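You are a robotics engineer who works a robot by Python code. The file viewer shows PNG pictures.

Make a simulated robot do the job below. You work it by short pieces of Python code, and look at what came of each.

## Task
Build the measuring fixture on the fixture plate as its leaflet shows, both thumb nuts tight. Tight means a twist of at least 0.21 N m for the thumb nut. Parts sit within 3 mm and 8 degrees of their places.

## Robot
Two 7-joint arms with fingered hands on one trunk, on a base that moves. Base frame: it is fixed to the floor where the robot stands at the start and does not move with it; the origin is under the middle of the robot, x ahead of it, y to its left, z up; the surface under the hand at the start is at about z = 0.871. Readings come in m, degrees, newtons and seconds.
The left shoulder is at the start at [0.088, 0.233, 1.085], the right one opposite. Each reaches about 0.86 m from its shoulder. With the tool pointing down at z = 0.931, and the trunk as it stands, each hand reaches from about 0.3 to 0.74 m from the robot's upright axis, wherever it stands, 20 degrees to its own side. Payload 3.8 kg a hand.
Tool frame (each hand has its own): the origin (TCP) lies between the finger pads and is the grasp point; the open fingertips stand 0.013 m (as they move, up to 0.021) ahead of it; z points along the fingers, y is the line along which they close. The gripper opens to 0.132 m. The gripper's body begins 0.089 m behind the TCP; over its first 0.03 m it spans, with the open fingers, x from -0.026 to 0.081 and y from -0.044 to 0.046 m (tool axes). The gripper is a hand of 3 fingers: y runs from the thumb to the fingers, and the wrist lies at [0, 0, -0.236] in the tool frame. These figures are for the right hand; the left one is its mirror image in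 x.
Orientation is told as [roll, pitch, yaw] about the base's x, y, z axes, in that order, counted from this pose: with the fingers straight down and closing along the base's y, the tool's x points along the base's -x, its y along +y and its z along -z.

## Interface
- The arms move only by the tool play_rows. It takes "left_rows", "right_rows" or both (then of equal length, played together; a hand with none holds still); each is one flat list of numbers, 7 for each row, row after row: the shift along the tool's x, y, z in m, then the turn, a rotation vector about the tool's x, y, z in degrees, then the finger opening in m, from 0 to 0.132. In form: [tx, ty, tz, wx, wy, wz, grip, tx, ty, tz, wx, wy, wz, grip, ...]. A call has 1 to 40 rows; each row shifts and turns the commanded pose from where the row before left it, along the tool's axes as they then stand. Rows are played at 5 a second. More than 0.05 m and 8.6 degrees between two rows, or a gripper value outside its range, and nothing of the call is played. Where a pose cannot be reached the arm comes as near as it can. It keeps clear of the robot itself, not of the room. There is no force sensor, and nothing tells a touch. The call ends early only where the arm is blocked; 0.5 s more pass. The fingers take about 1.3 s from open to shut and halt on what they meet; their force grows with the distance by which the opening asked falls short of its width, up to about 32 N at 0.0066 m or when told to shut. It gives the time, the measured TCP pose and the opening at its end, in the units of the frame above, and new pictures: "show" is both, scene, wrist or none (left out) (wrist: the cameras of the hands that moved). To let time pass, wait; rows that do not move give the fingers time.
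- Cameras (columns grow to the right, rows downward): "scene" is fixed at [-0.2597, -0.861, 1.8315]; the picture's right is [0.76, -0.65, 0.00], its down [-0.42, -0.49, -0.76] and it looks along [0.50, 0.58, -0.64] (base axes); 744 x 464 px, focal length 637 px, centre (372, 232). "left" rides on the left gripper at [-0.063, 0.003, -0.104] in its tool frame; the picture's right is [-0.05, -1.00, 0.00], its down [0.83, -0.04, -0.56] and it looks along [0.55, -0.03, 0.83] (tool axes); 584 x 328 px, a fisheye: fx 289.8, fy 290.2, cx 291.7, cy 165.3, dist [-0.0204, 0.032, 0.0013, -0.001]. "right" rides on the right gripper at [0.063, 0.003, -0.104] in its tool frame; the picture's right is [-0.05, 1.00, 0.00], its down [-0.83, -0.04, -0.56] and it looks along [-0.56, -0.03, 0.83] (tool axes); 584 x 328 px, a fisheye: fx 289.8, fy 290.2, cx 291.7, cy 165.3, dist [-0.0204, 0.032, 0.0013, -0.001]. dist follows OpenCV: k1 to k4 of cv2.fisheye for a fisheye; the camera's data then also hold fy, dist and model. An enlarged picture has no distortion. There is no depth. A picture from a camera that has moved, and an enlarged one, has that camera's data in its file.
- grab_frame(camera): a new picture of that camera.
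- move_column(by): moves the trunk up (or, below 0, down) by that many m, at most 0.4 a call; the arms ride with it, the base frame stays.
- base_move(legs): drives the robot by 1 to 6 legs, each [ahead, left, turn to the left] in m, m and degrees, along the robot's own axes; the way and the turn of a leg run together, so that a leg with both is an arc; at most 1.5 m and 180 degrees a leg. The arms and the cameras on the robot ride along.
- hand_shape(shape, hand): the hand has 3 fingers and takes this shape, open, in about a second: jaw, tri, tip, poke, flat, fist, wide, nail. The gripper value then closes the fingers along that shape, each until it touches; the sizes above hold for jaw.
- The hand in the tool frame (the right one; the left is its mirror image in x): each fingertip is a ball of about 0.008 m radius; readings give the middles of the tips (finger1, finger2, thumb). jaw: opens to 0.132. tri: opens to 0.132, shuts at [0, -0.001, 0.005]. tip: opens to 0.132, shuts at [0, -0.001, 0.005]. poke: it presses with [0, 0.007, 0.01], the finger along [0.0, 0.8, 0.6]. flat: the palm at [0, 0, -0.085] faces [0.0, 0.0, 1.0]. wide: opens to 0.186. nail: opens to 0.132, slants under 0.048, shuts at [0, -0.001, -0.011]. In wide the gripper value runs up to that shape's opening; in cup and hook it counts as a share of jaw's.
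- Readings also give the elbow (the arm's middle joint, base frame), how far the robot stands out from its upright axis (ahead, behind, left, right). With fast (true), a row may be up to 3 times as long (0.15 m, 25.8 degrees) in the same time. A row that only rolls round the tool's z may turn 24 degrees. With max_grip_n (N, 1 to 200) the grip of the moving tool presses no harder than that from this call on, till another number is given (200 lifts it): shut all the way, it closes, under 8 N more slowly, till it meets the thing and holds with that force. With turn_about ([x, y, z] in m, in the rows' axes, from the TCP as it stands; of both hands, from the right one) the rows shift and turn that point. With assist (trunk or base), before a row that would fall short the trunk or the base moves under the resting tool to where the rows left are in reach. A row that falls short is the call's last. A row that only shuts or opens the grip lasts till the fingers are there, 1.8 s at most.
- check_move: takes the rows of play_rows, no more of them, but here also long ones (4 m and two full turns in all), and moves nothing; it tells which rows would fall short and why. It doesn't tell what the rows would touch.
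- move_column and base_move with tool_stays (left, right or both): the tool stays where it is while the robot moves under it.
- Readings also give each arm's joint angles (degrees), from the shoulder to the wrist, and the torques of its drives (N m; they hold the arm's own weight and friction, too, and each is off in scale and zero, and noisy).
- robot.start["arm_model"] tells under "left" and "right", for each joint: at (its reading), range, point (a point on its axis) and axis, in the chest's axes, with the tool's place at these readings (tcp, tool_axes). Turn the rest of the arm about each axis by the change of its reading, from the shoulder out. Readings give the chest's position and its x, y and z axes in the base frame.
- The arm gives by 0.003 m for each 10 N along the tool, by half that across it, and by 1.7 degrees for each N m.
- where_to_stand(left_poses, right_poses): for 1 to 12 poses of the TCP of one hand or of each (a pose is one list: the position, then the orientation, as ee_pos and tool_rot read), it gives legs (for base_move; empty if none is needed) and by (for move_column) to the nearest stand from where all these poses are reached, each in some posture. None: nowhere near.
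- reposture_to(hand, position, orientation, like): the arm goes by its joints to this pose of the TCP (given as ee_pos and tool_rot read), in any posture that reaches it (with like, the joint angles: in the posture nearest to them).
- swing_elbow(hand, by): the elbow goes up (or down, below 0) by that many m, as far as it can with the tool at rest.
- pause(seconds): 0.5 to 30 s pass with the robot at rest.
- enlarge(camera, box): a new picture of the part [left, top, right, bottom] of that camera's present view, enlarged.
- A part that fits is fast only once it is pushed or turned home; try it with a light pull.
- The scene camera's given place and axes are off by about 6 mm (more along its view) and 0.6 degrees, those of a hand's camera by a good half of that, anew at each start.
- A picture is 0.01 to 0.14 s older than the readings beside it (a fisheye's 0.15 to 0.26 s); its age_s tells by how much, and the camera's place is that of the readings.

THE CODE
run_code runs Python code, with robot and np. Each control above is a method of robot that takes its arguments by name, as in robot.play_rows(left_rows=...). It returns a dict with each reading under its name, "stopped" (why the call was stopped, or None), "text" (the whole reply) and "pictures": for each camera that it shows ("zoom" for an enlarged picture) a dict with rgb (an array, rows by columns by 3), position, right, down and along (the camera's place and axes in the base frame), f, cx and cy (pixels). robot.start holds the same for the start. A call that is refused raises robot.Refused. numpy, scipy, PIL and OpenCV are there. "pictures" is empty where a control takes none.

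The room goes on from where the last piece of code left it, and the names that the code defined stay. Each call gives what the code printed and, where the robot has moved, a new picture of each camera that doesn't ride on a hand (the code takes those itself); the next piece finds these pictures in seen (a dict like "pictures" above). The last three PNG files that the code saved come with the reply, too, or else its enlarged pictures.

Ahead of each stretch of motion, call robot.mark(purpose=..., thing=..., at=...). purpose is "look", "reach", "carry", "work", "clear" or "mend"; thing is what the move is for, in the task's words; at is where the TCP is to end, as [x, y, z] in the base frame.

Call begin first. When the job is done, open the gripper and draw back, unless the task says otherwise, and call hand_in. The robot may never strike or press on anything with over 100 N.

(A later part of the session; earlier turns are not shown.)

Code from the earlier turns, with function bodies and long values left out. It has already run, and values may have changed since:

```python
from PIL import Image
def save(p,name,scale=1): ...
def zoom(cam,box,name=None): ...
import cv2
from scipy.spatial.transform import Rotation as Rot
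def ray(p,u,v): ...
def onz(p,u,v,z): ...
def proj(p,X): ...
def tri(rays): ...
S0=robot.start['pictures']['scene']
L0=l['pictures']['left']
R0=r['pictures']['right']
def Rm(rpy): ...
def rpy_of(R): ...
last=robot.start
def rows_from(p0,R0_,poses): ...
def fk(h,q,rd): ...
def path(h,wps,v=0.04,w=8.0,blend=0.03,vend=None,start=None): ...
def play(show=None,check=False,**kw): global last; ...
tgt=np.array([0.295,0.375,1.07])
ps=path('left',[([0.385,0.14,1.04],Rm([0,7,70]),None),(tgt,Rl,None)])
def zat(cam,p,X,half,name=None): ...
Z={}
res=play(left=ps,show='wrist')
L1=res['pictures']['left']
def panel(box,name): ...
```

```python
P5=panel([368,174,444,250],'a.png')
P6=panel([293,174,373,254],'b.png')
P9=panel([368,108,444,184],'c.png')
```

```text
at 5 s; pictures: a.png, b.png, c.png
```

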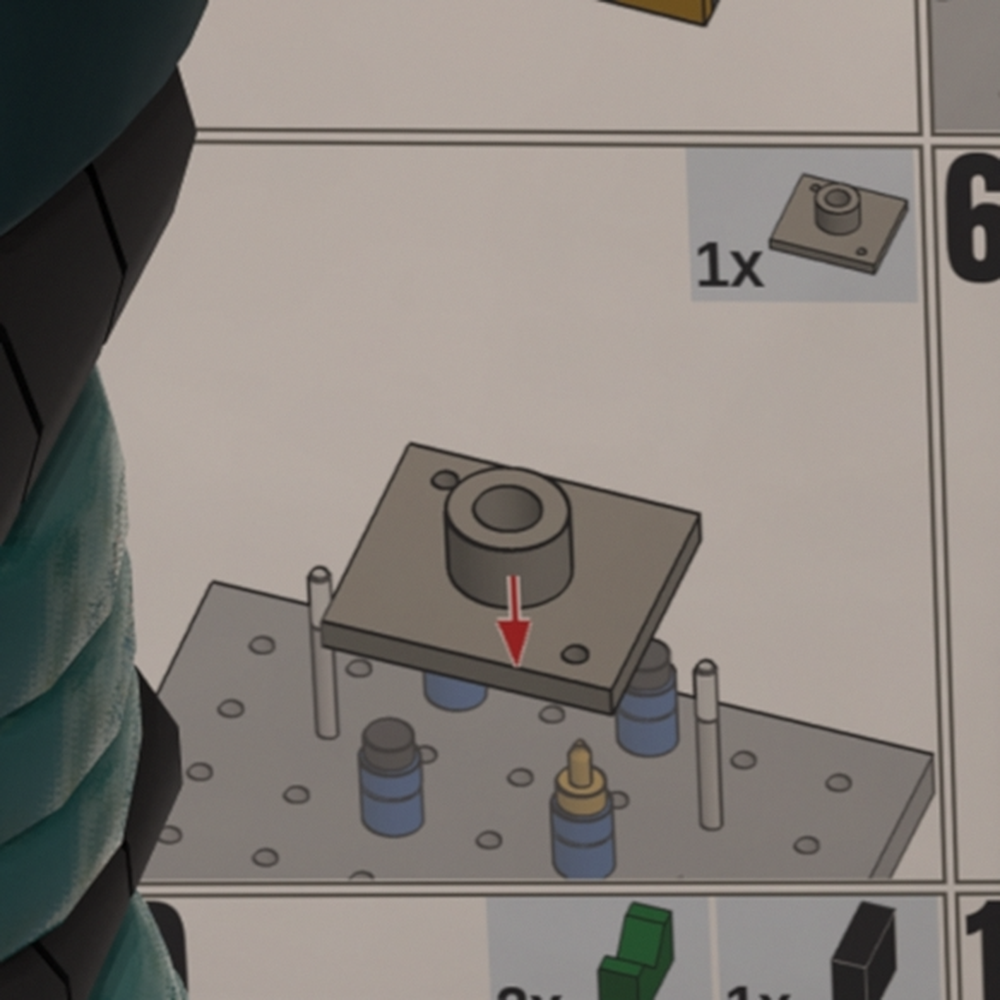

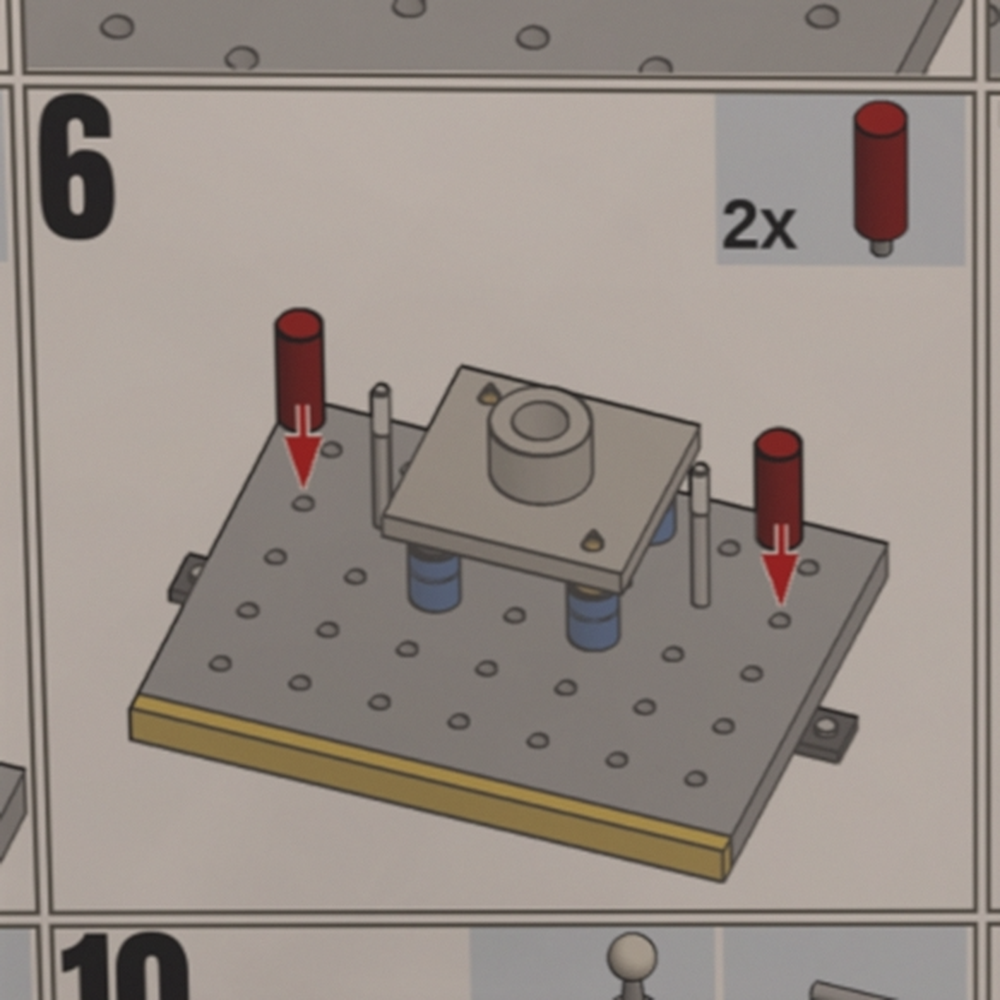

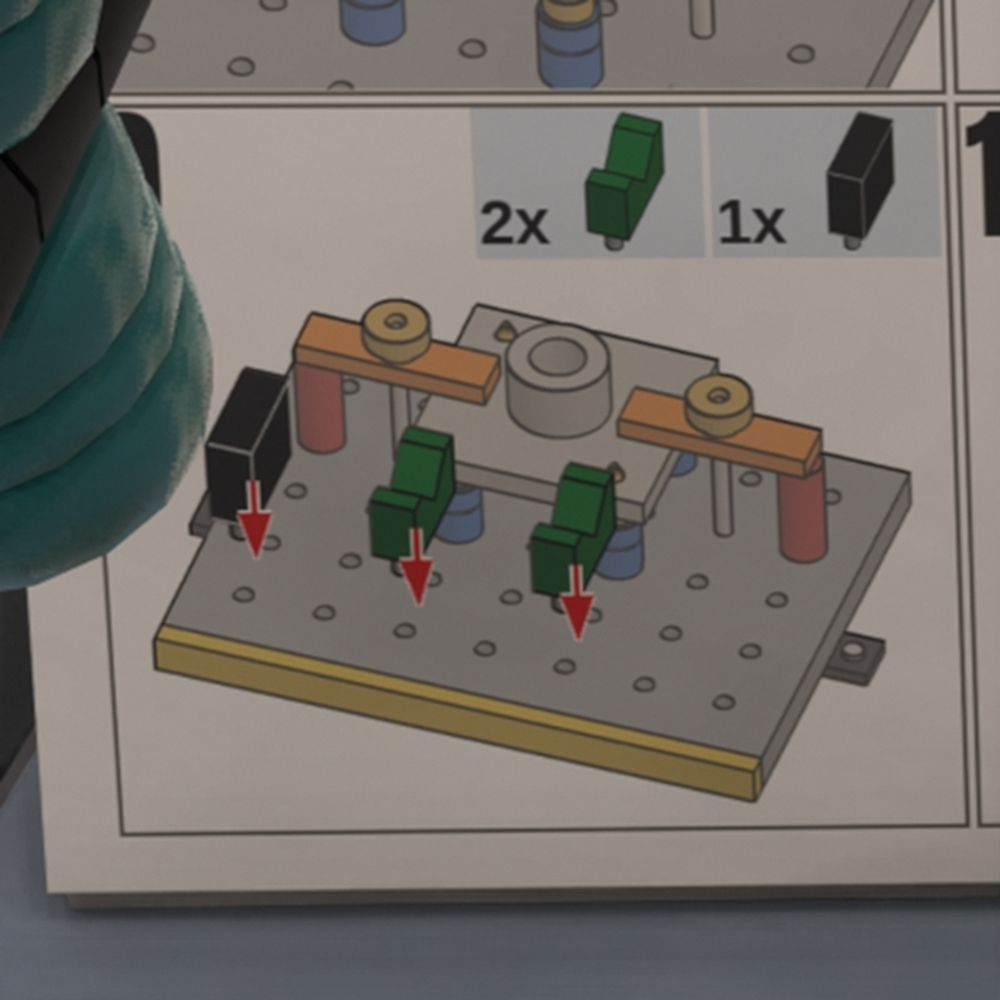

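```python
P7=panel([216,174,296,254],'a.png')
P8=panel([148,174,224,250],'b.png')
zoom('scene',[235,40,365,125],'c.png')
```

```text
at 5 s; pictures: a.png, b.png, c.png
```

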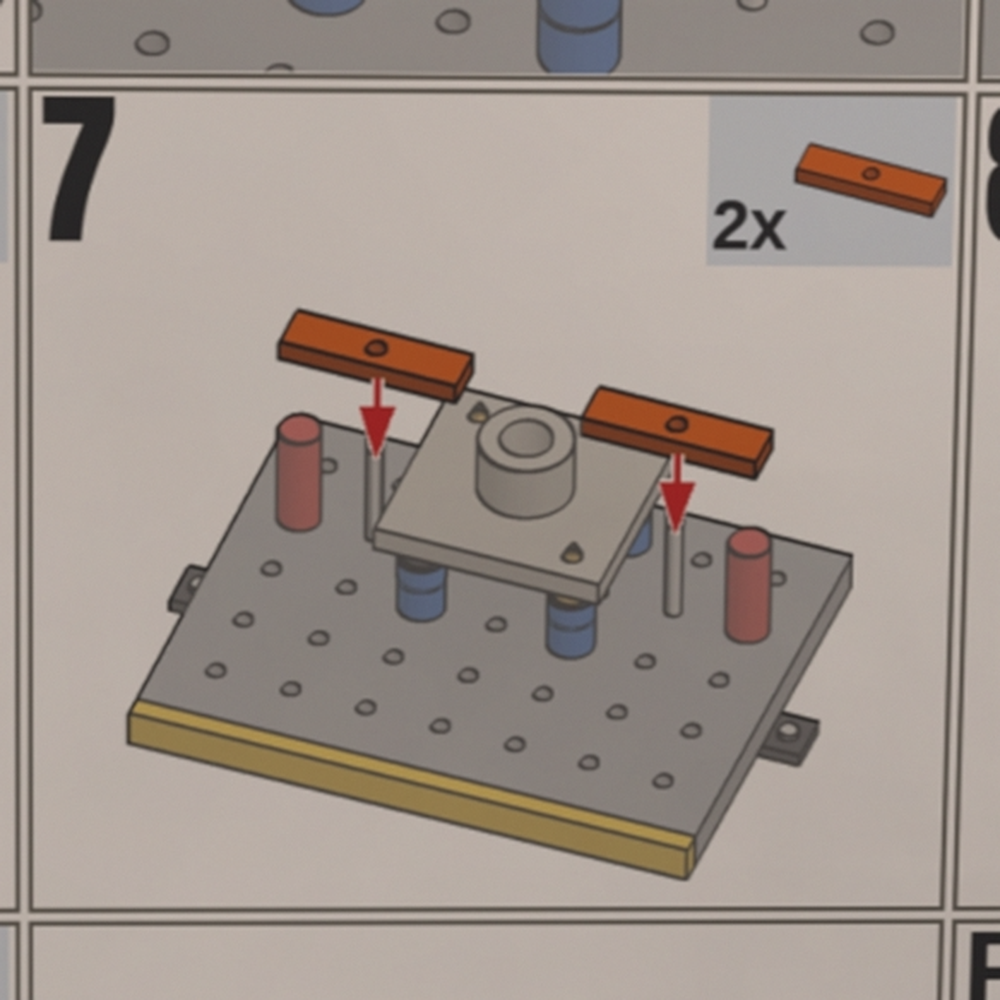

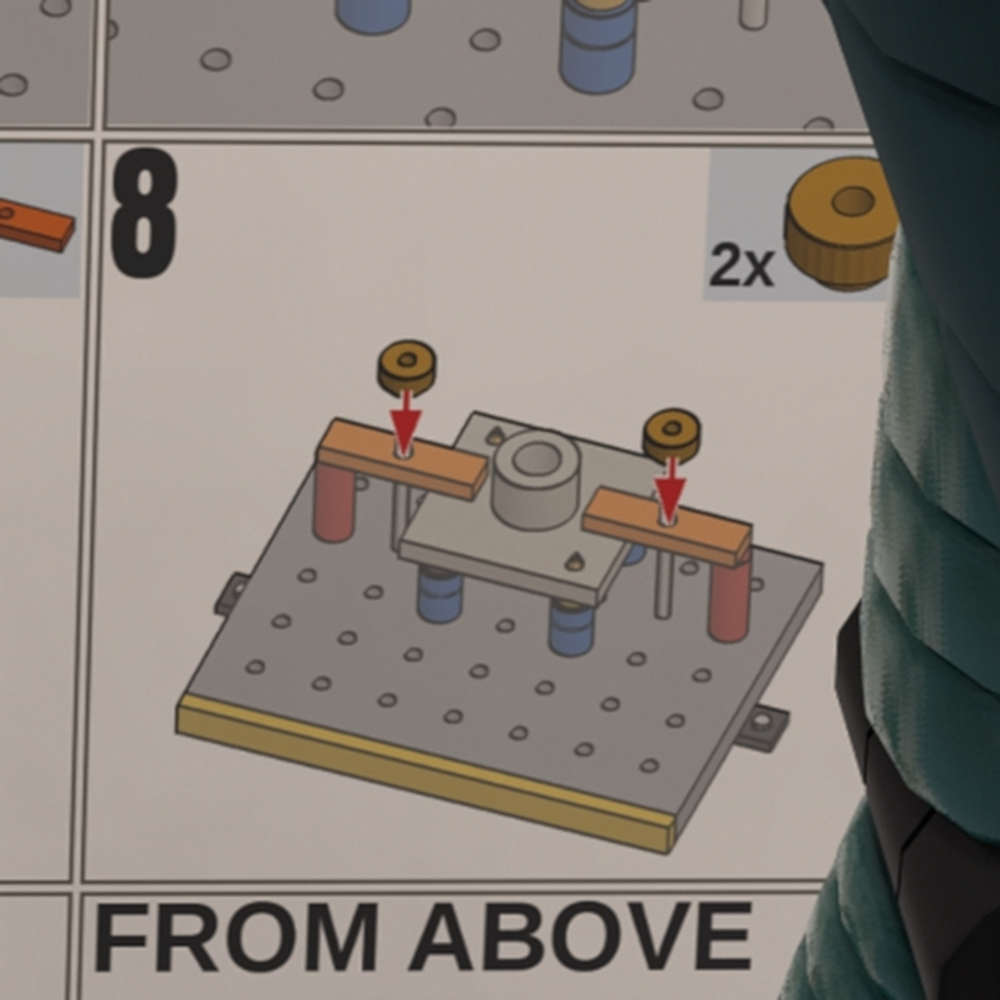

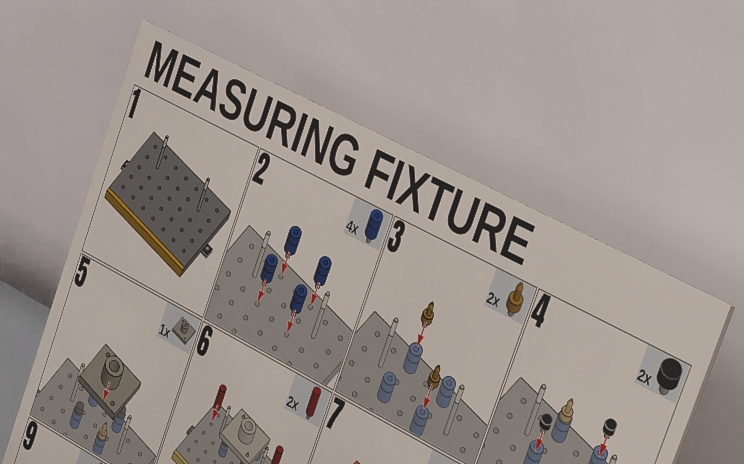

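```python
from scipy.ndimage import map_coordinates, gaussian_filter
from scipy.optimize import least_squares
Z['L1_plate']=zat('left',L1,[0.38,0.05,0.871],50)
Z['L1_plate2']=zat('left',L1,[0.44,0.03,0.89],50,'a.png')
Z['L1_wp']=zat('left',L1,[0.333,0.438,0.87],56)
Z['S_plate']=zoom('scene',[262,195,386,290],'b.png');Z['S_plate']['cam']='scene'
Z['S_tray1']=zoom('scene',[385,255,509,345]);Z['S_tray1']['cam']='scene'
Z['S_tray2']=zoom('scene',[440,320,564,410]);Z['S_tray2']['cam']='scene'
Z['S_tray3']=zoom('scene',[440,255,564,345]);Z['S_tray3']['cam']='scene'
Z['S_wp']=zoom('scene',[170,130,290,210]);Z['S_wp']['cam']='scene'
Z['R0_p2']=zat('right',R0,[0.38,0.02,0.871],75,'c.png')
for k in Z:
    if k.startswith('L0'):
        Z[k]['cam']='left';Z[k]['ee']={h:(np.array(robot.start[h+'_ee_pos']),Rm(robot.start[h+'_tool_rot'])) for h in('left','right')}
print({k:last[k] for k in('right_ee_pos','right_tool_rot','chest position','chest axes','robot x, y, heading')})
print(Z['R0_p2']['position'],Z['R0_p']['position'])
```

```text
{'right_ee_pos': [0.306, -0.3169, 1.1456], 'right_tool_rot': [0.0, 0.0, 0.0], 'chest position': [0.0411, -0.0005, 1.0754], 'chest axes': [[0.8934, 0.0, -0.4492], [0.0, 1.0, 0.0001], [0.4492, -0.0001, 0.8934]], 'robot x, y, heading': [-0.0011, -0.0012, -0.1]}
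[ 0.2419 -0.3127  1.2519] [ 0.2418 -0.3125  1.2522]
at 5 s; pictures: a.png, b.png, c.png
```

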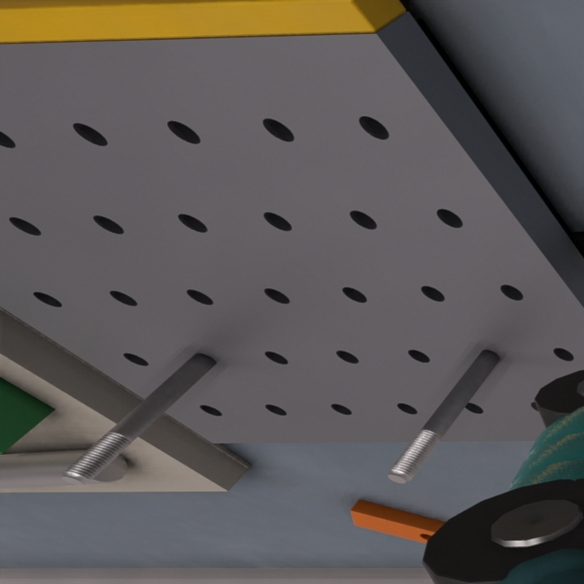

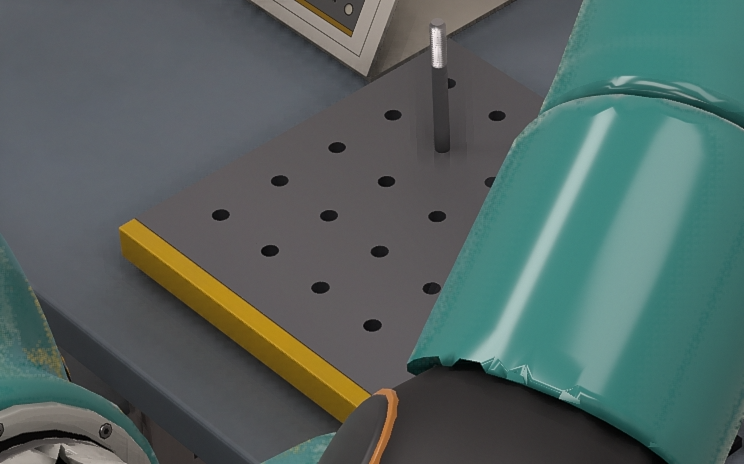

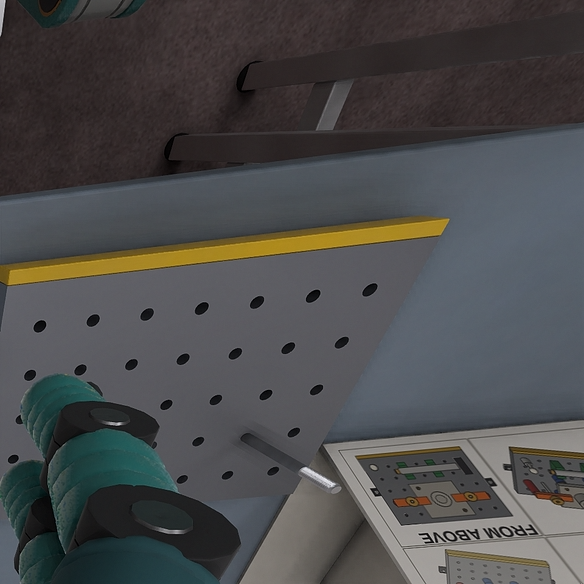

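```python
def gray(p): return p['rgb'].astype(float).mean(2)
def darkblobs(p,minA=15):
    g=gray(p);bg=cv2.medianBlur(g.astype(np.uint8),61).astype(float)
    m=(g<0.62*bg).astype(np.uint8)
    n,lab,st,ce=cv2.connectedComponentsWithStats(m)
    out=[]
    for i in range(1,n):
        x,y,w,h,a=st[i]
        if a<minA or a>4000 or x==0 or y==0 or x+w>=g.shape[1] or y+h>=g.shape[0]: continue
        ys,xs=np.nonzero(lab==i);C=np.cov(np.stack([xs,ys]))
        ea=4*np.pi*np.sqrt(max(np.linalg.det(C),1e-9))
        if abs(a/ea-1)>0.03: continue
        ev=np.linalg.eigvalsh(C)
        if ev[1]/ev[0]>16: continue
        out.append((xs.mean()+.5,ys.mean()+.5,a))
    return np.array(out)
PL=dict(x=0.4129,y=-0.003,z=0.871,yaw=np.radians(3.6),p=0.0386)
def hole(c,r,PL_=None):
    P=PL_ or PL;ca,sa=np.cos(P['yaw']),np.sin(P['yaw'])
    a=(r-2)*P['p'];b=-c*P['p']
    return np.array([P['x']+ca*a-sa*b,P['y']+sa*a+ca*b,P['z']])
GR=[(c,r) for c in range(-3,4) for r in range(5) if not(r==3 and abs(c)==2)]
def match(p,tol=0.014,z=None):
    B=darkblobs(p);out=[]
    H=np.array([hole(*g) for g in GR])
    for u,v,a in B:
        X=onz(p,u,v,z or PL['z']);d=np.linalg.norm(H[:,:2]-X[:2],axis=1);i=d.argmin()
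        if d[i]<tol: out.append((GR[i],u,v,X-H[i]))
    return out
for k in ['L0_plate','L0_c','L0_l','L0_r','L0_f','L1_plate','L1_plate2','R0_p','R0_p2','S_plate']:
    m=match(Z[k],0.018);D=np.array([x[3] for x in m]);print(k,len(m),D.mean(0)*1e3,D.std(0)*1e3)
for p,h,rd in((L0,'left',robot.start),(L1,'left',res),(R0,'right',robot.start),(Z['R0_p2'],'right',res)):
    R=Rm(rd[h+'_tool_rot']);print(R.T@(p['position']-np.array(rd[h+'_ee_pos'])),R.T@p['right'],R.T@p['along'])
    t,R,_=fk(h,rd[h+'_joint angles'],rd);print('  fk',t,R.T@(p['position']-t),R.T@p['right'],R.T@p['along'])
```

```text
L0_plate 32 [-0.4863 -0.6121  0.    ] [0.2807 0.2074 0.    ]
L0_c 13 [-0.407  -0.6057  0.    ] [0.2058 0.1169 0.    ]
L0_l 7 [-0.3339 -0.403   0.    ] [0.1294 0.1421 0.    ]
L0_r 8 [-0.1685 -0.6275  0.    ] [0.053  0.0446 0.    ]
L0_f 10 [-0.6021 -0.5993  0.    ] [0.1944 0.1244 0.    ]
code13:32: RuntimeWarning: Mean of empty slice.
  m=match(Z[k],0.018);D=np.array([x[3] for x in m]);print(k,len(m),D.mean(0)*1e3,D.std(0)*1e3)
numpy/_core/_methods.py:144: RuntimeWarning: invalid value encountered in scalar divide
  ret = ret.dtype.type(ret / rcount)
numpy/_core/_methods.py:222: RuntimeWarning: Degrees of freedom <= 0 for slice
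  ret = _var(a, axis=axis, dtype=dtype, out=out, ddof=ddof,
numpy/_core/_methods.py:180: RuntimeWarning: invalid value encountered in divide
  arrmean = um.true_divide(arrmean, div, out=arrmean,
numpy/_core/_methods.py:214: RuntimeWarning: invalid value encountered in scalar divide
  ret = ret.dtype.type(ret / rcount)
L1_plate 0 nan nan
L1_plate2 0 nan nan
R0_p 0 nan nan
R0_p2 2 [13.6344 10.8326  0.    ] [0.114  0.4336 0.    ]
S_plate 13 [-5.3272 -2.195   0.    ] [3.2658 2.8519 0.    ]
[-0.064   0.0035 -0.1042] [-0.0522 -0.9986  0.0007] [ 0.5539 -0.0284  0.8321]
  fk [0.4394 0.0038 0.988 ] [-0.063   0.0031 -0.1032] [-0.0512 -0.9987  0.0002] [ 0.554  -0.0282  0.8321]
[-0.0634  0.0026 -0.1039] [-0.053  -0.9986 -0.0014] [ 0.5545 -0.0306  0.8316]
  fk [0.2956 0.3743 1.0718] [-0.0636  0.0023 -0.104 ] [-0.0527 -0.9986 -0.0016] [ 0.5541 -0.0305  0.8318]
[ 0.0642  0.0042 -0.1063] [-0.0519  0.9987  0.0007] [-0.5543 -0.0294  0.8319]
  fk [ 0.3055 -0.3153  1.1472] [ 0.0635  0.0028 -0.1051] [-0.0531  0.9986 -0.0009] [-0.5534 -0.0288  0.8326]
[ 0.0641  0.0042 -0.1063] [-0.0521  0.9986  0.0006] [-0.5538 -0.0294  0.8322]
  fk [ 0.3059 -0.3165  1.1463] [ 0.0641  0.0038 -0.1055] [-0.0511  0.9986  0.0013] [-0.5545 -0.0295  0.8317]
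at 5 s; pictures: none, as the robot has not moved
```

```python
for g,obs in {(-3,0):[('L1_plate2',374,127),('R0_p2',370,290),('S_plate',220,215),('L0_plate',110,357)],(0,0):[('L1_plate2',90,134),('R0_p2',201,308),('S_plate',372,325),('L0_plate',297,356)],(-3,2):[('L1_plate2',512,292),('R0_p2',317,389),('S_plate',337,147)]}.items():
    print(g,tri([ray(Z[k],u,v) for k,u,v in obs]))
    print([onz(Z[k],u,v,0.871) for k,u,v in obs])
print(len(darkblobs(Z['L1_plate2'])),len(darkblobs(Z['R0_p2'])))
```

```text
(-3, 0) (array([0.3383, 0.1038, 0.88  ]), [0.010216084306786818, 0.006359201069612361, 0.015110632756107942, 0.002710699372359776])
[array([0.355 , 0.0911, 0.871 ]), array([0.3469, 0.1194, 0.871 ]), array([0.3262, 0.1028, 0.871 ]), array([0.3282, 0.1072, 0.871 ])]
(0, 0) (array([ 0.3458, -0.0054,  0.8808]), [0.011464798513697364, 0.004759864141647684, 0.014934350059168822, 0.003426796364874467])
[array([ 0.3648, -0.0241,  0.871 ]), array([0.3533, 0.0062, 0.871 ]), array([ 0.3344, -0.0047,  0.871 ]), array([ 0.335 , -0.0083,  0.871 ])]
(-3, 2) (array([0.4121, 0.1107, 0.8783]), [0.01031692424746123, 0.005148074224940518, 0.015416349802197037])
[array([0.4316, 0.0972, 0.871 ]), array([0.421 , 0.1235, 0.871 ]), array([0.3985, 0.1073, 0.871 ])]
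27 24
at 5 s; pictures: none, as the robot has not moved
```

```python
print(onz(L1,72.5,52.5,0.871),onz(R0,541.5,83.5,0.871),onz(R0,436.5,82,0.871),onz(Z['R0_p2'],40,326,0.871))
for k in('L1_plate2','R0_p2','S_plate','L0_l'):
    print({a:b for a,b in Z[k].items() if a not in('rgb','ee')})
print({a:b for a,b in L1.items() if a not in('rgb','ee')})
for z in(0.871,0.88,0.89,0.895):
    print(z,[onz(Z[k],u,v,z)[:2] for k,u,v in [('L1_plate2',374,127),('R0_p2',370,290),('S_plate',220,215),('L0_plate',110,357)]])
```

```text
[0.3546 0.0915 0.871 ] [0.3469 0.1189 0.871 ] [ 0.3599 -0.1057  0.871 ] [ 0.3603 -0.1057  0.871 ]
{'position': array([0.2001, 0.3721, 1.1476]), 'right': array([-0.0508,  0.9985, -0.0202]), 'down': array([0.5891, 0.0463, 0.8068]), 'along': array([ 0.8065,  0.0291, -0.5905]), 'f': 728.6, 'cx': 1109.8, 'cy': 503.9, 'age_s': 0.227, 'cam': 'left'}
{'position': array([ 0.2419, -0.3127,  1.2519]), 'right': array([ 0.0521,  0.9986, -0.0006]), 'down': array([ 0.8311, -0.043 ,  0.5546]), 'along': array([ 0.5538, -0.0294, -0.8322]), 'f': 515.3, 'cx': -251.8, 'cy': 492.7, 'age_s': 0.242, 'cam': 'right'}
{'position': array([-0.2597, -0.861 ,  1.8315]), 'right': array([ 0.7592, -0.6509,  0.    ]), 'down': array([-0.4198, -0.4896, -0.7643]), 'along': array([ 0.4974,  0.5802, -0.6449]), 'f': 3113.3, 'cx': 606.4, 'cy': 180.7, 'age_s': 0.082, 'cam': 'scene'}
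{'position': array([0.5024, 0.0069, 1.0912]), 'right': array([ 0.0522, -0.9986, -0.0007]), 'down': array([-0.831 , -0.0438,  0.5547]), 'along': array([-0.5539, -0.0284, -0.8321]), 'f': 891.0, 'cx': 678.5, 'cy': 641.4, 'age_s': 0.224, 'cam': 'left'}
{'position': array([0.2001, 0.3721, 1.1476]), 'right': array([-0.0508,  0.9985, -0.0202]), 'down': array([0.5891, 0.0463, 0.8068]), 'along': array([ 0.8065,  0.0291, -0.5905]), 'f': 289.8, 'cx': 291.7, 'cy': 165.3, 'fy': 290.2, 'dist': array([-0.0204,  0.032 ,  0.0013, -0.001 ]), 'model': 'fisheye', 'age_s': 0.227}
0.871 [array([0.355 , 0.0911]), array([0.3469, 0.1194]), array([0.3262, 0.1028]), array([0.3282, 0.1072])]
0.88 [array([0.35  , 0.1002]), array([0.3444, 0.1092]), array([0.3207, 0.0938]), array([0.3353, 0.1031])]
0.89 [array([0.3444, 0.1104]), array([0.3417, 0.0979]), array([0.3146, 0.0838]), array([0.3432, 0.0985])]
0.895 [array([0.3416, 0.1155]), array([0.3403, 0.0922]), array([0.3116, 0.0788]), array([0.3472, 0.0962])]
at 5 s; pictures: none, as the robot has not moved
```

```python
CAL={'left':np.zeros(6),'right':np.zeros(6),'scene':np.zeros(6)}
def axes(p):
    A=np.stack([p['right'],p['down'],p['along']],1).astype(float);U,_,Vt=np.linalg.svd(A);return U@Vt
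def adj(p,d):
    A=axes(p);q=dict(p);q['position']=np.array(p['position'])+A@d[:3];B=A@Rot.from_rotvec(d[3:]).as_matrix()
    q['right'],q['down'],q['along']=B[:,0],B[:,1],B[:,2];return q
PD={}
def pkey(p): return (p['cam'],)+tuple(np.round(p['position'],4))
def cor(p,own=True):
    q=adj(p,CAL[p['cam']])
    if own and pkey(p) in PD: q=adj(q,PD[pkey(p)])
    return q
def circfit(p,c,r,band=0.0015,sign=0,n=72,it=3,arc=None,chan=None,fixr=False,dbg=False):
    """fit a level circle (centre c, radius r) to edges; p already corrected"""
    im=p['rgb'].astype(float)
    im=np.stack([gaussian_filter(im[...,k],0.8) for k in range(3)],-1) if 'sm' not in p else p['sm']
    c=np.array(c,float);H,W=im.shape[:2]
    for t in range(it):
        b=band if t==0 else max(band*0.5**t,0.0005)
        th=np.linspace(0,2*np.pi,n,endpoint=False) if arc is None else np.radians(np.linspace(arc[0],arc[1],n))
        rr=r+np.linspace(-b,b,41)
        X=c+np.stack([np.outer(np.cos(th),rr),np.outer(np.sin(th),rr),np.zeros((n,41))],-1)
        uv=proj(p,X.reshape(-1,3)).reshape(n,41,2)-0.5
        ok=((uv[...,0]>1)&(uv[...,0]<W-2)&(uv[...,1]>1)&(uv[...,1]<H-2)).all(1)
        if ok.sum()<n*0.6: return None
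        I=np.stack([map_coordinates(im[...,k],[uv[...,1],uv[...,0]],order=3 if False else 1,mode='nearest') for k in range(3)],-1)
        dI=np.gradient(I,axis=1)
        g=np.linalg.norm(dI,axis=2) if sign==0 else np.maximum(sign*dI.mean(2),0)
        g=gaussian_filter(g,(0,1.0))
        w=np.maximum(g-0.6*g.max(1,keepdims=True),0)
        j=g.argmax(1);w*=np.abs(np.arange(41)[None]-j[:,None])<=8
        re=(w*rr).sum(1)/np.maximum(w.sum(1),1e-9)
        ok&=g.max(1)>0.15*np.median(g.max(1))
        P=c[:2]+np.stack([np.cos(th),np.sin(th)],1)*re[:,None];P=P[ok]
        f=lambda x:(np.linalg.norm(P-x[:2],axis=1)-(r if fixr else x[2]))*1e3
        s=least_squares(f,[c[0],c[1],r],loss='cauchy',f_scale=0.1,x_scale=1e-3)
        c[:2]=s.x[:2]
        if not fixr: r=s.x[2]
        e=np.abs(f(s.x))
    return c,r,float(np.median(e)),float((e<0.25).sum()/n)
def smooth(p):
    if 'sm' not in p: p['sm']=np.stack([gaussian_filter(p['rgb'][...,k].astype(np.float32),0.8) for k in range(3)],-1)
    return p
OBS=[]   # (picture, id, u, v, sigma px)
BLOCKED=set()
def add_holes(p,tol=0.012,off=(0,0,0)):
    smooth(p);q=cor(p);n=0;rs=[]
    H=np.array([hole(*g) for g in GR])+np.array(off)
    for u,v,a in darkblobs(p):
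        X=onz(q,u,v,PL['z']);d=np.linalg.norm(H[:,:2]-X[:2],axis=1);i=d.argmin()
        if d[i]>tol or GR[i] in BLOCKED: continue
        f=circfit(q,X,0.0033,band=0.0013,sign=1,n=48)
        if f is None or f[3]<0.85 or abs(f[1]-0.0033)>0.0008: continue
        uv=proj(q,f[0]);OBS.append((p,GR[i],uv[0],uv[1],0.4));n+=1;rs.append(f[1])
    return n,(round(float(np.median(rs))*1e3,2) if rs else None)
PL.update(x=0.4185,y=-0.0027,z=0.885,p=0.036)
for k in ['L0_plate','L0_c','L0_l','L0_r','L0_f','L1_plate','L1_plate2','R0_p','R0_p2']: print(k,add_holes(Z[k]))
print(add_holes(Z['S_plate'],off=(-0.027,-0.010,0)))
PT={}
def ba(sp=0.0005,sr=0.08,verbose=True):
    global PL
    keys=sorted({pkey(o[0]) for o in OBS if o[0]['cam']!='scene'});pts=sorted({o[1] for o in OBS if isinstance(o[1],str)})
    pics={}
    for o in OBS: pics.setdefault(id(o[0]),[o[0],[]])[1].append(o)
    light={i:{k:v for k,v in p.items() if k not in('rgb','sm')} for i,(p,_) in pics.items()}
    x0=np.concatenate([[PL[k] for k in('x','y','z','yaw','p')],CAL['left'],CAL['right'],CAL['scene']]+[PD.get(k,np.zeros(6)) for k in keys]+[PT[k] for k in pts])
    def unpack(x):
        P=dict(zip(('x','y','z','yaw','p'),x[:5]));C=dict(left=x[5:11],right=x[11:17],scene=x[17:23])
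        D={k:x[23+6*i:29+6*i] for i,k in enumerate(keys)};b=23+6*len(keys)
        return P,C,D,{k:x[b+3*i:b+3*i+3] for i,k in enumerate(pts)}
    def f(x):
        P,C,D,T=unpack(x);r=[]
        for i,(p,os) in pics.items():
            q=adj(light[i],C[p['cam']])
            if p['cam']!='scene': q=adj(q,D[pkey(p)])
            X=np.array([T[o[1]] if isinstance(o[1],str) else hole(*o[1],P) for o in os])
            e=(np.atleast_2d(proj(q,X))-np.array([o[2:4] for o in os]))/np.array([o[4] for o in os])[:,None]
            e=e.ravel();r.append(e/(1+e**2/9)**0.25)
        for h,s,a in(('left',.0035,.35),('right',.0035,.35),('scene',.008,.6)): r+=[C[h][:3]/s,np.degrees(C[h][3:])/a]
        for k in keys: r+=[D[k][:3]/sp,np.degrees(D[k][3:])/sr]
        return np.concatenate(r)
    s=least_squares(f,x0,x_scale=1e-3,method='lm')
    P,C,D,T=unpack(s.x);PL.update(P);CAL.update(C);PD.update(D);PT.update(T)
    sd=np.sqrt(np.diag(np.linalg.inv(s.jac.T@s.jac)))
    if verbose:
        print('rms',np.sqrt(np.mean(s.fun**2)),'plate',np.array([P['x'],P['y'],P['z'],np.degrees(P['yaw']),P['p']*1e3]),'sd mm',sd[[0,1,2,4]]*1e3)
        for i,h in enumerate(C): print(h,np.round(C[h][:3]*1e3,2),np.round(np.degrees(C[h][3:]),2),'sd',np.round(sd[5+6*i:8+6*i]*1e3,1))
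        if verbose>1:
            for k in keys: print(k[0],np.array(k[1:]),np.round(D[k][:3]*1e3,2),np.round(np.degrees(D[k][3:]),2))
ba(verbose=2)
```

```text
L0_plate (20, 4.04)
L0_c (0, None)
L0_l (0, None)
L0_r (0, None)
L0_f (0, None)
L1_plate (0, None)
L1_plate2 (0, None)
R0_p (0, None)
R0_p2 (0, None)
(12, 4.05)
rms 0.16448782397093117 plate [ 0.4185 -0.0033  0.886   3.6377 36.0161] sd mm [3.3411 3.3921 3.8827 0.2381]
left [-0.23  0.25  0.44] [0.08 0.13 0.08] sd [3.4 3.4 3.3]
right [0. 0. 0.] [0. 0. 0.] sd [3.5 3.5 3.5]
scene [ 2.52 -1.4  -0.2 ] [0.55 0.33 0.08] sd [5.6 4.3 8. ]
left [0.5024 0.0069 1.0912] [-0.    0.01  0.01] [0.   0.01 0.  ]
at 5 s; pictures: none, as the robot has not moved
```

```python
def add_holes(p,tol=0.012,off=(0,0,0)):
    smooth(p);q=cor(p);n=0;rs=[]
    H=np.array([hole(*g) for g in GR])+np.array(off)
    for u,v,a in darkblobs(p):
        X=onz(q,u,v,PL['z']);d=np.linalg.norm(H[:,:2]-X[:2],axis=1);i=d.argmin()
        if d[i]>tol or GR[i] in BLOCKED: continue
        f=circfit(q,X,0.0041,band=0.0013,sign=1,n=48)
        if f is None or f[3]<0.85 or abs(f[1]-0.0041)>0.0005: continue
        uv=proj(q,f[0]);OBS.append((p,GR[i],uv[0],uv[1],0.4));n+=1;rs.append(f[1])
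    return n,(round(float(np.median(rs))*1e3,2) if rs else None)
OBS.clear()
for k in ['L0_plate','L0_c','L0_l','L0_r','L0_f','L1_plate','L1_plate2','R0_p','R0_p2']: print(k,add_holes(Z[k]))
print(add_holes(Z['S_plate']))
ba(verbose=2)
def mosaic(ps,name,cols=2):
    ims=[p['rgb'] if isinstance(p,dict) else p for p in ps];h=max(i.shape[0] for i in ims);w=max(i.shape[1] for i in ims)
    rows=-(-len(ims)//cols);M=np.zeros((rows*h,cols*w,3),np.uint8)
    for i,im in enumerate(ims): M[i//cols*h:i//cols*h+im.shape[0],i%cols*w:i%cols*w+im.shape[1]]=im
    Image.fromarray(M).save(name)
mosaic([Z['R0_c'],Z['R0_b'],Z['R0_a'],Z['R0_e'],Z['R0_d'],Z['R0_s']],'a.png',3)
mosaic([Z['S_tray1'],Z['S_tray3'],Z['S_tray2'],Z['S_wp']],'b.png',2)
```

```text
L0_plate (29, 4.03)
L0_c (13, 4.19)
L0_l (7, 4.21)
L0_r (8, 4.19)
L0_f (10, 4.19)
L1_plate (6, 4.12)
L1_plate2 (8, 4.16)
R0_p (17, 4.24)
R0_p2 (0, None)
(13, 4.12)
rms 0.5945646725917046 plate [ 0.4207 -0.0004  0.8866  3.7898 36.0714] sd mm [0.8621 0.8384 2.7695 0.1404]
left [-3.17 -1.04 -1.67] [ 0.08 -0.11  0.22] sd [0.9 1.9 1.8]
right [-0.15 -0.61  0.73] [-0.16  0.18 -0.23] sd [2.  1.8 2.4]
scene [ 4.9  -4.03  0.11] [ 0.56  0.23 -0.02] sd [4.1 3.3 5.4]
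left [0.2001 0.3721 1.1476] [-0.03  0.03 -0.07] [-0.04 -0.34  0.28]
left [0.5024 0.0069 1.0912] [-0.04 -0.05  0.04] [ 0.04  0.34 -0.27]
right [ 0.2418 -0.3125  1.2522] [-0.   -0.01  0.01] [-0.01  0.01 -0.01]
at 5 s; pictures: a.png, b.png
```

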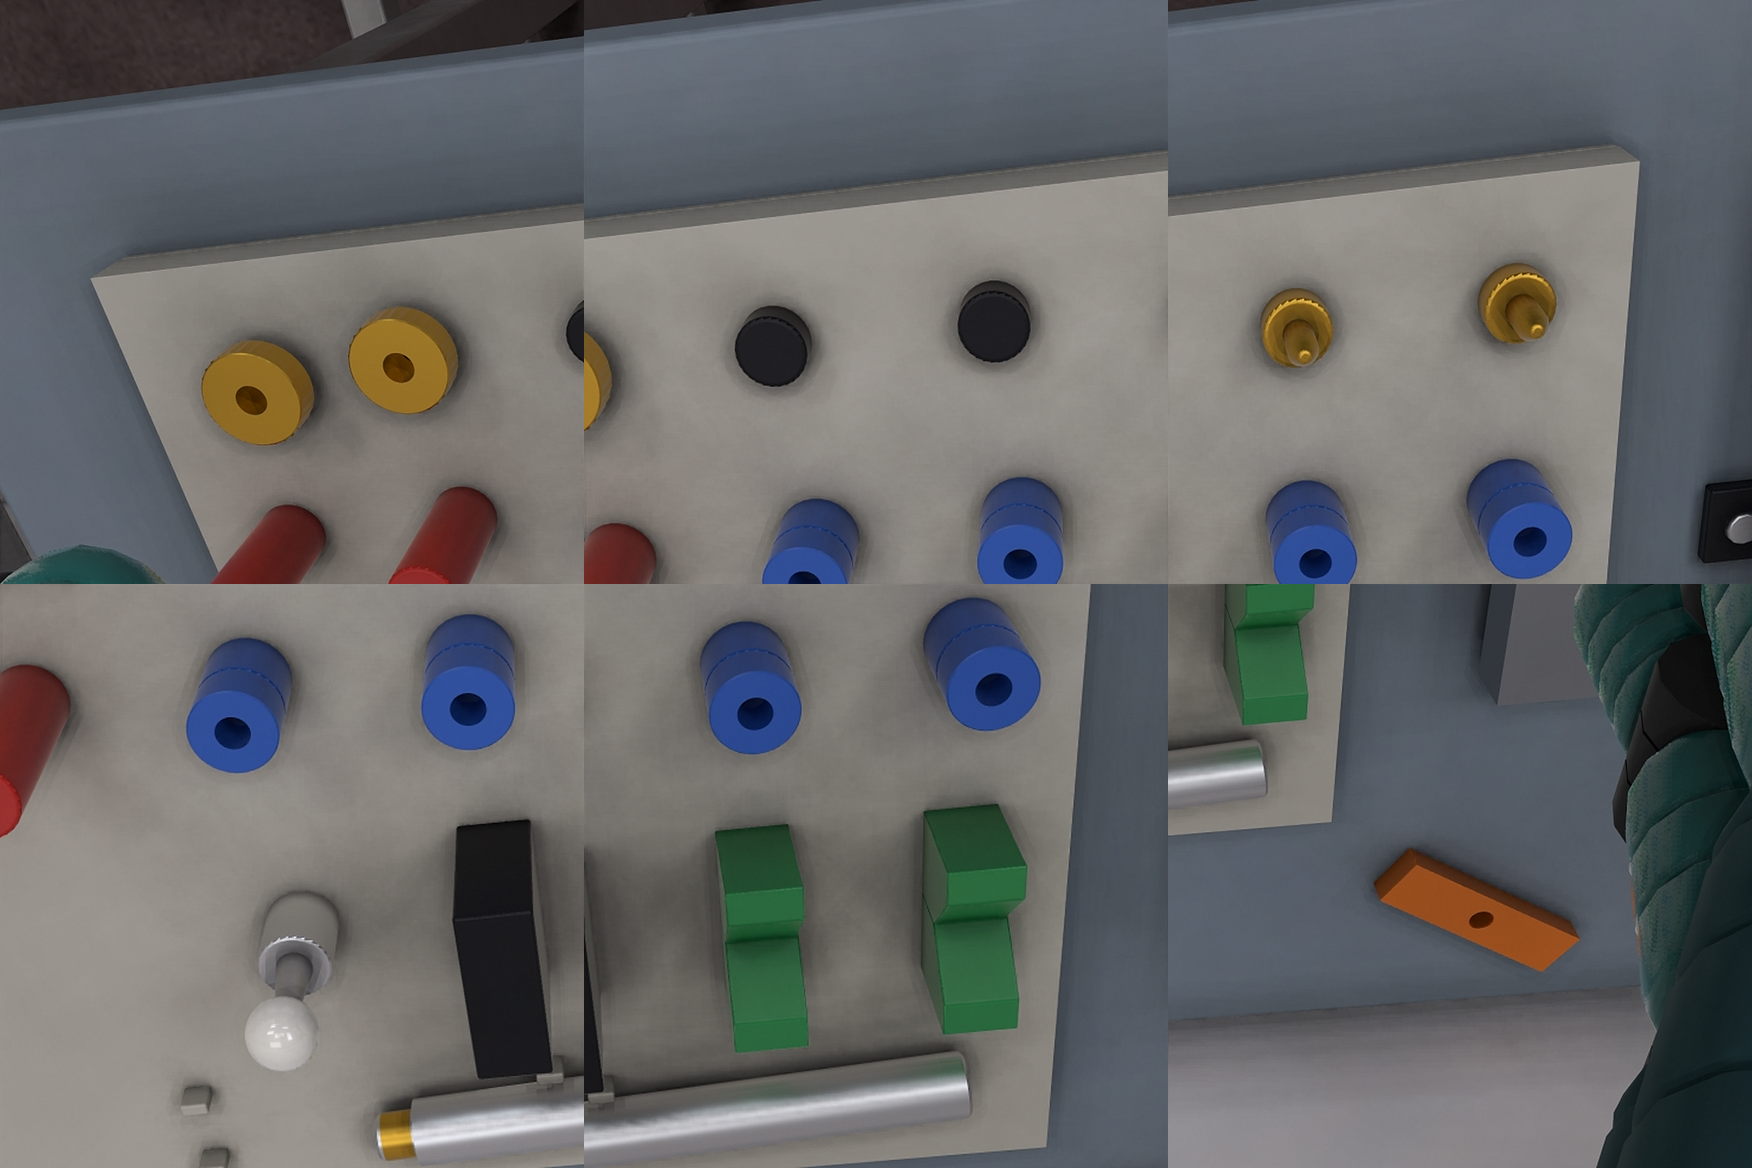

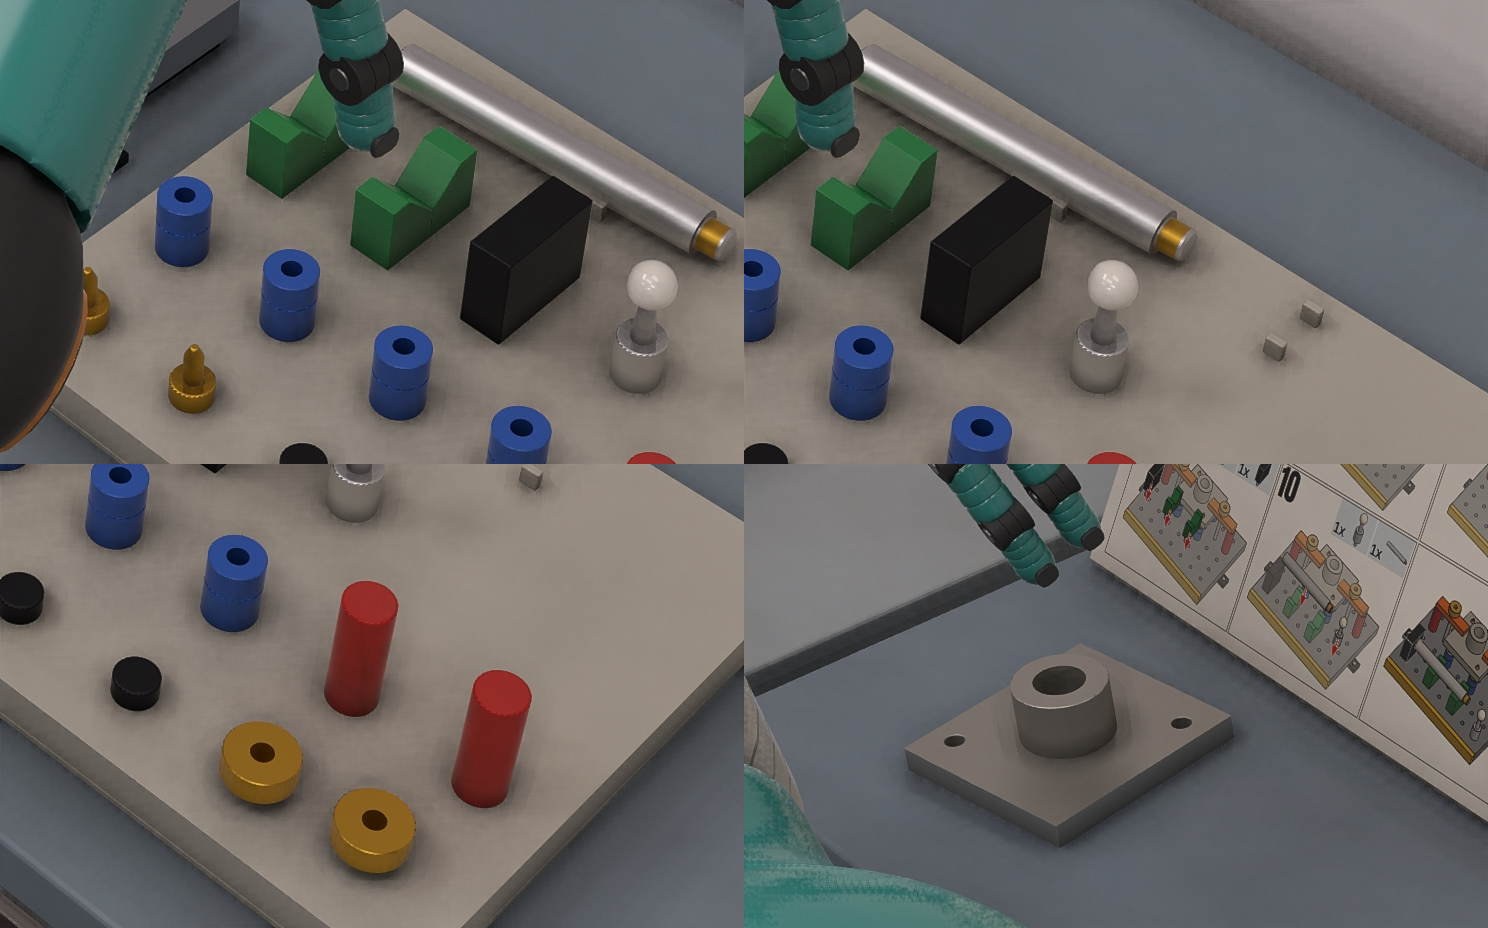

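```python
clicks={'riser1':[('R0_d',409,105),('S_tray1',185,194),('L0_tray',262,323)],
'riser2':[('R0_d',171,129),('S_tray1',291,268),('L0_tray',413,321)],
'riser3':[('R0_e',468,125),('S_tray1',403,346),('L0_tray',564,320)],
'riser4':[('R0_e',232,149),('S_tray1',521,427),('S_tray2',238,92)],
'pad1':[('R0_b',410,326),('S_tray2',19,126),('L0_tray',396,399)],
'pad2':[('R0_b',187,350),('S_tray2',136,211),('L0_tray',517,398)],
'pin1':[('R0_a',369,329),('S_tray1',88,269),('L0_tray',185,429)],
'pin2':[('R0_a',136,356),('S_tray1',195,347),('L0_tray',316,428)],
'nut1':[('R0_c',398,367),('S_tray2',262,288)],'nut2':[('R0_c',251,400),('S_tray2',374,356)],
'ball':[('R0_e',281,449),('S_tray1',652,285)]}
for n,os in clicks.items():
    X,e=tri([ray(cor(Z[k]),u,v) for k,u,v in os]);PT[n]=X;print(n,X,np.round(np.array(e)*1e3,1))
for n,os in clicks.items():
    r0={'ris':[0.0041,0.0115],'pad':[0.009],'nut':[0.0041,0.0145]}.get(n[:3])
    for k,u,v in os:
        p=smooth(Z[k]);q=cor(p)
        if r0 is None: OBS.append((p,n,u,v,1.5));continue
        X=onz(q,u,v,PT[n][2]);fs=[circfit(q,X,r_,band=0.0012) for r_ in r0]
        print(n,k,[None if f is None else (np.round((f[0]-X)[:2]*1e3,1),round(f[1]*1e3,2),round(f[3],2)) for f in fs])
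        f=fs[0]
        if f is not None and f[3]>0.7: uv=proj(q,f[0]);OBS.append((p,n,uv[0],uv[1],0.5))
        else: OBS.append((p,n,u,v,1.5))
ba(sr=0.2,verbose=2)
for n in PT: print(n,PT[n])
```

```text
riser1 [ 0.4099 -0.2169  0.9107] [0.4 0.4 0.2]
riser2 [ 0.4136 -0.2728  0.9106] [0.4 0.4 0.2]
riser3 [ 0.4172 -0.3288  0.9107] [0.2 0.2 0.1]
riser4 [ 0.4206 -0.385   0.9114] [0.1 0.1 0.1]
pad1 [ 0.3625 -0.3321  0.8889] [0.7 0.6 0.4]
pad2 [ 0.3661 -0.388   0.8889] [0.8 0.8 0.6]
pin1 [ 0.3551 -0.2205  0.908 ] [0.7 0.6 0.3]
pin2 [ 0.3588 -0.2767  0.9081] [0.4 0.4 0.3]
nut1 [ 0.3694 -0.4445  0.8982] [0. 0.]
nut2 [ 0.3772 -0.4889  0.898 ] [0. 0.]
ball [ 0.4954 -0.3802  0.9314] [0.1 0.1]
riser1 R0_d [(array([0.2, 0.2]), np.float64(4.28), 1.0), (array([0. , 0.1]), np.float64(11.0), 0.99)]
riser1 S_tray1 [(array([-0.4, -0.4]), np.float64(4.18), 0.99), (array([-0.8, -0.7]), np.float64(11.0), 0.86)]
riser1 L0_tray [(array([ 0. , -0.4]), np.float64(4.15), 0.93), (array([0.2, 0.1]), np.float64(10.94), 0.85)]
riser2 R0_d [(array([0.3, 0.1]), np.float64(4.27), 1.0), (array([0.1, 0.1]), np.float64(11.01), 1.0)]
riser2 S_tray1 [(array([-0.1, -0.5]), np.float64(4.2), 1.0), (array([-0.4, -0.8]), np.float64(10.97), 0.92)]
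riser2 L0_tray [(array([-0.2, -0.3]), np.float64(4.15), 0.93), (array([-0. ,  0.3]), np.float64(10.96), 0.86)]
riser3 R0_e [(array([0.2, 0. ]), np.float64(4.28), 1.0), (array([-0. ,  0.1]), np.float64(11.0), 1.0)]
riser3 S_tray1 [(array([ 0.1, -0.3]), np.float64(4.19), 0.99), (array([-0.2, -0.6]), np.float64(10.96), 0.88)]
riser3 L0_tray [(array([0.1, 0.1]), np.float64(4.15), 0.93), (array([0.1, 0.8]), np.float64(10.96), 0.51)]
riser4 R0_e [(array([0.1, 0.1]), np.float64(4.27), 1.0), (array([-0.1,  0.2]), np.float64(10.97), 0.97)]
riser4 S_tray1 [(array([-0.1, -0.4]), np.float64(4.2), 0.99), (array([-0.4, -0.6]), np.float64(10.96), 0.93)]
riser4 S_tray2 [(array([-0.2, -0.2]), np.float64(4.18), 1.0), (array([-0.6, -0.5]), np.float64(10.96), 0.88)]
pad1 R0_b [(array([ 0.3, -0. ]), np.float64(9.0), 1.0)]
pad1 S_tray2 [(array([ 0.3, -0.4]), np.float64(8.8), 0.62)]
pad1 L0_tray [(array([-0.8, -2.1]), np.float64(9.15), 0.6)]
pad2 R0_b [(array([ 0.5, -0. ]), np.float64(9.03), 1.0)]
pad2 S_tray2 [(array([ 0.1, -0.5]), np.float64(8.81), 0.72)]
pad2 L0_tray [(array([-0.3, -2.1]), np.float64(9.38), 0.43)]
nut1 R0_c [(array([0.3, 0.1]), np.float64(4.38), 1.0), (array([0.3, 0.1]), np.float64(13.59), 0.88)]
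nut1 S_tray2 [(array([-0. , -0.3]), np.float64(4.33), 1.0), (array([-0.4, -0.4]), np.float64(13.97), 0.83)]
nut2 R0_c [(array([0.2, 0.1]), np.float64(4.38), 1.0), (array([-0.1,  0. ]), np.float64(13.87), 0.9)]
nut2 S_tray2 [(array([ 0.1, -0.2]), np.float64(4.33), 1.0), (array([-0.3, -0.3]), np.float64(13.99), 0.82)]
rms 0.3874088611896502 plate [ 0.4199 -0.0007  0.8864  3.7809 36.085 ] sd mm [0.9054 0.8766 2.7554 0.1415]
left [-3.08 -0.53 -1.1 ] [ 0.11 -0.15  0.26] sd [1.  1.9 1.8]
right [-0.69 -1.09  0.59] [-0.1   0.16 -0.17] sd [2.  1.8 2.3]
scene [ 4.08 -3.14 -1.53] [ 0.57  0.25 -0.02] sd [4.  2.7 5.4]
left [0.2001 0.3721 1.1476] [-0.02 -0.04  0.03] [ 0.02 -0.46  0.37]
left [0.5024 0.0069 1.0912] [-0.04  0.03 -0.05] [ 0.02  0.41 -0.28]
right [ 0.2418 -0.3125  1.2522] [-0.01 -0.02  0.01] [-0.03  0.05 -0.06]
riser1 [ 0.4091 -0.2174  0.9106]
riser2 [ 0.4128 -0.2734  0.9106]
riser3 [ 0.4165 -0.3293  0.9106]
riser4 [ 0.4204 -0.3853  0.9102]
pad1 [ 0.3618 -0.333   0.8887]
pad2 [ 0.3653 -0.3889  0.8893]
pin1 [ 0.354  -0.221   0.9079]
pin2 [ 0.3578 -0.2772  0.9081]
nut1 [ 0.3692 -0.4449  0.897 ]
nut2 [ 0.3769 -0.4895  0.897 ]
ball [ 0.4949 -0.3806  0.9307]
at 5 s; pictures: none, as the robot has not moved
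```

```python
def frame(h):
    p=robot.grab_frame(camera=h)['pictures'][h];p['cam']=h;return p
def overlay(p,pts,col=(255,0,0),corr=True,im=None,r=1):
    im=p['rgb'].copy() if im is None else im
    for u,v in np.atleast_2d(proj(cor(p) if corr else p,pts)):
        if np.isfinite(u) and abs(u)<5000 and abs(v)<5000: cv2.circle(im,(int((u-.5)*16),int((v-.5)*16)),int(r*16),col,-1,cv2.LINE_AA,4)
    return im
def ring(c,r,n=24):
    t=np.linspace(0,2*np.pi,n,endpoint=False);return np.array(c)+np.stack([np.cos(t),np.sin(t),0*t],1)*r
def ballring(p,c,r,n=24):
    d=c-p['position'];d/=np.linalg.norm(d);a=np.cross(d,[0,0,1.]);a/=np.linalg.norm(a);b=np.cross(d,a)
    t=np.linspace(0,2*np.pi,n,endpoint=False);return c+r*(np.outer(np.cos(t),a)+np.outer(np.sin(t),b))
R0['cam']='right';L1['cam']='left';L0['cam']='left';S0['cam']='scene'
ims=[]
Rr=Rm(last['right_tool_rot']);tr=np.array(last['right_ee_pos'])
for i,tp in enumerate(last['right_fingertips']):
    X=tr+Rr@np.array(tp);z=zat('right',R0,X,36);Z['R0_tip%d'%i]=z
    ims.append(overlay(z,ballring(z,X,0.008),corr=False))
mosaic(ims,'a.png',3)
for n,os in {'trayFLtop':[('R0_a',471,162)],'stud_l':[('L0_plate',65,224),('S_plate',437,24),('L1_plate2',398,479)],'stud_r':[('L0_plate',545,217),('L1_plate2',76,479)],'trayBL':[('R0_s',164,238),('S_tray1',405,9),('L1_plate2',228,491)],
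  'post1':[('S_tray2',369,139)]}.items():
    if len(os)>1: print(n,tri([ray(cor(Z[k]),u,v) for k,u,v in os]))
print(hole(-2,3),hole(2,3))
for n in('riser1','riser2'):
  for zz in(0.879,0.880,0.881,0.882): print(n,zz,circfit(cor(Z['R0_d']),[PT[n][0],PT[n][1],zz],0.011,arc=(120,240),fixr=True)[0]-PT[n])
```

```text
stud_l (array([0.4512, 0.0737, 0.962 ]), [3.9066845695193774e-05, 0.0004986133232923325, 0.000520244196343379])
stud_r (array([ 0.4611, -0.0704,  0.9615]), [0.0002275907471629074, 0.0002275907471630948])
trayBL (array([ 0.5822, -0.1757,  0.8803]), [0.00019737876859716224, 0.0001237600787821115, 0.00013594247039264195])
[0.4512 0.0737 0.8864] [ 0.4607 -0.0703  0.8864]
riser1 0.879 [ 0.0009  0.0006 -0.0316]
riser1 0.88 [ 0.0005  0.0004 -0.0306]
riser1 0.881 [ 0.0001  0.0001 -0.0296]
riser1 0.882 [-0.0004 -0.0001 -0.0286]
riser2 0.879 [ 0.0009  0.0003 -0.0316]
riser2 0.88 [ 0.0005  0.0002 -0.0306]
riser2 0.881 [ 0.0001  0.0001 -0.0296]
riser2 0.882 [-0.0004 -0.     -0.0286]
at 5 s; pictures: a.png
```

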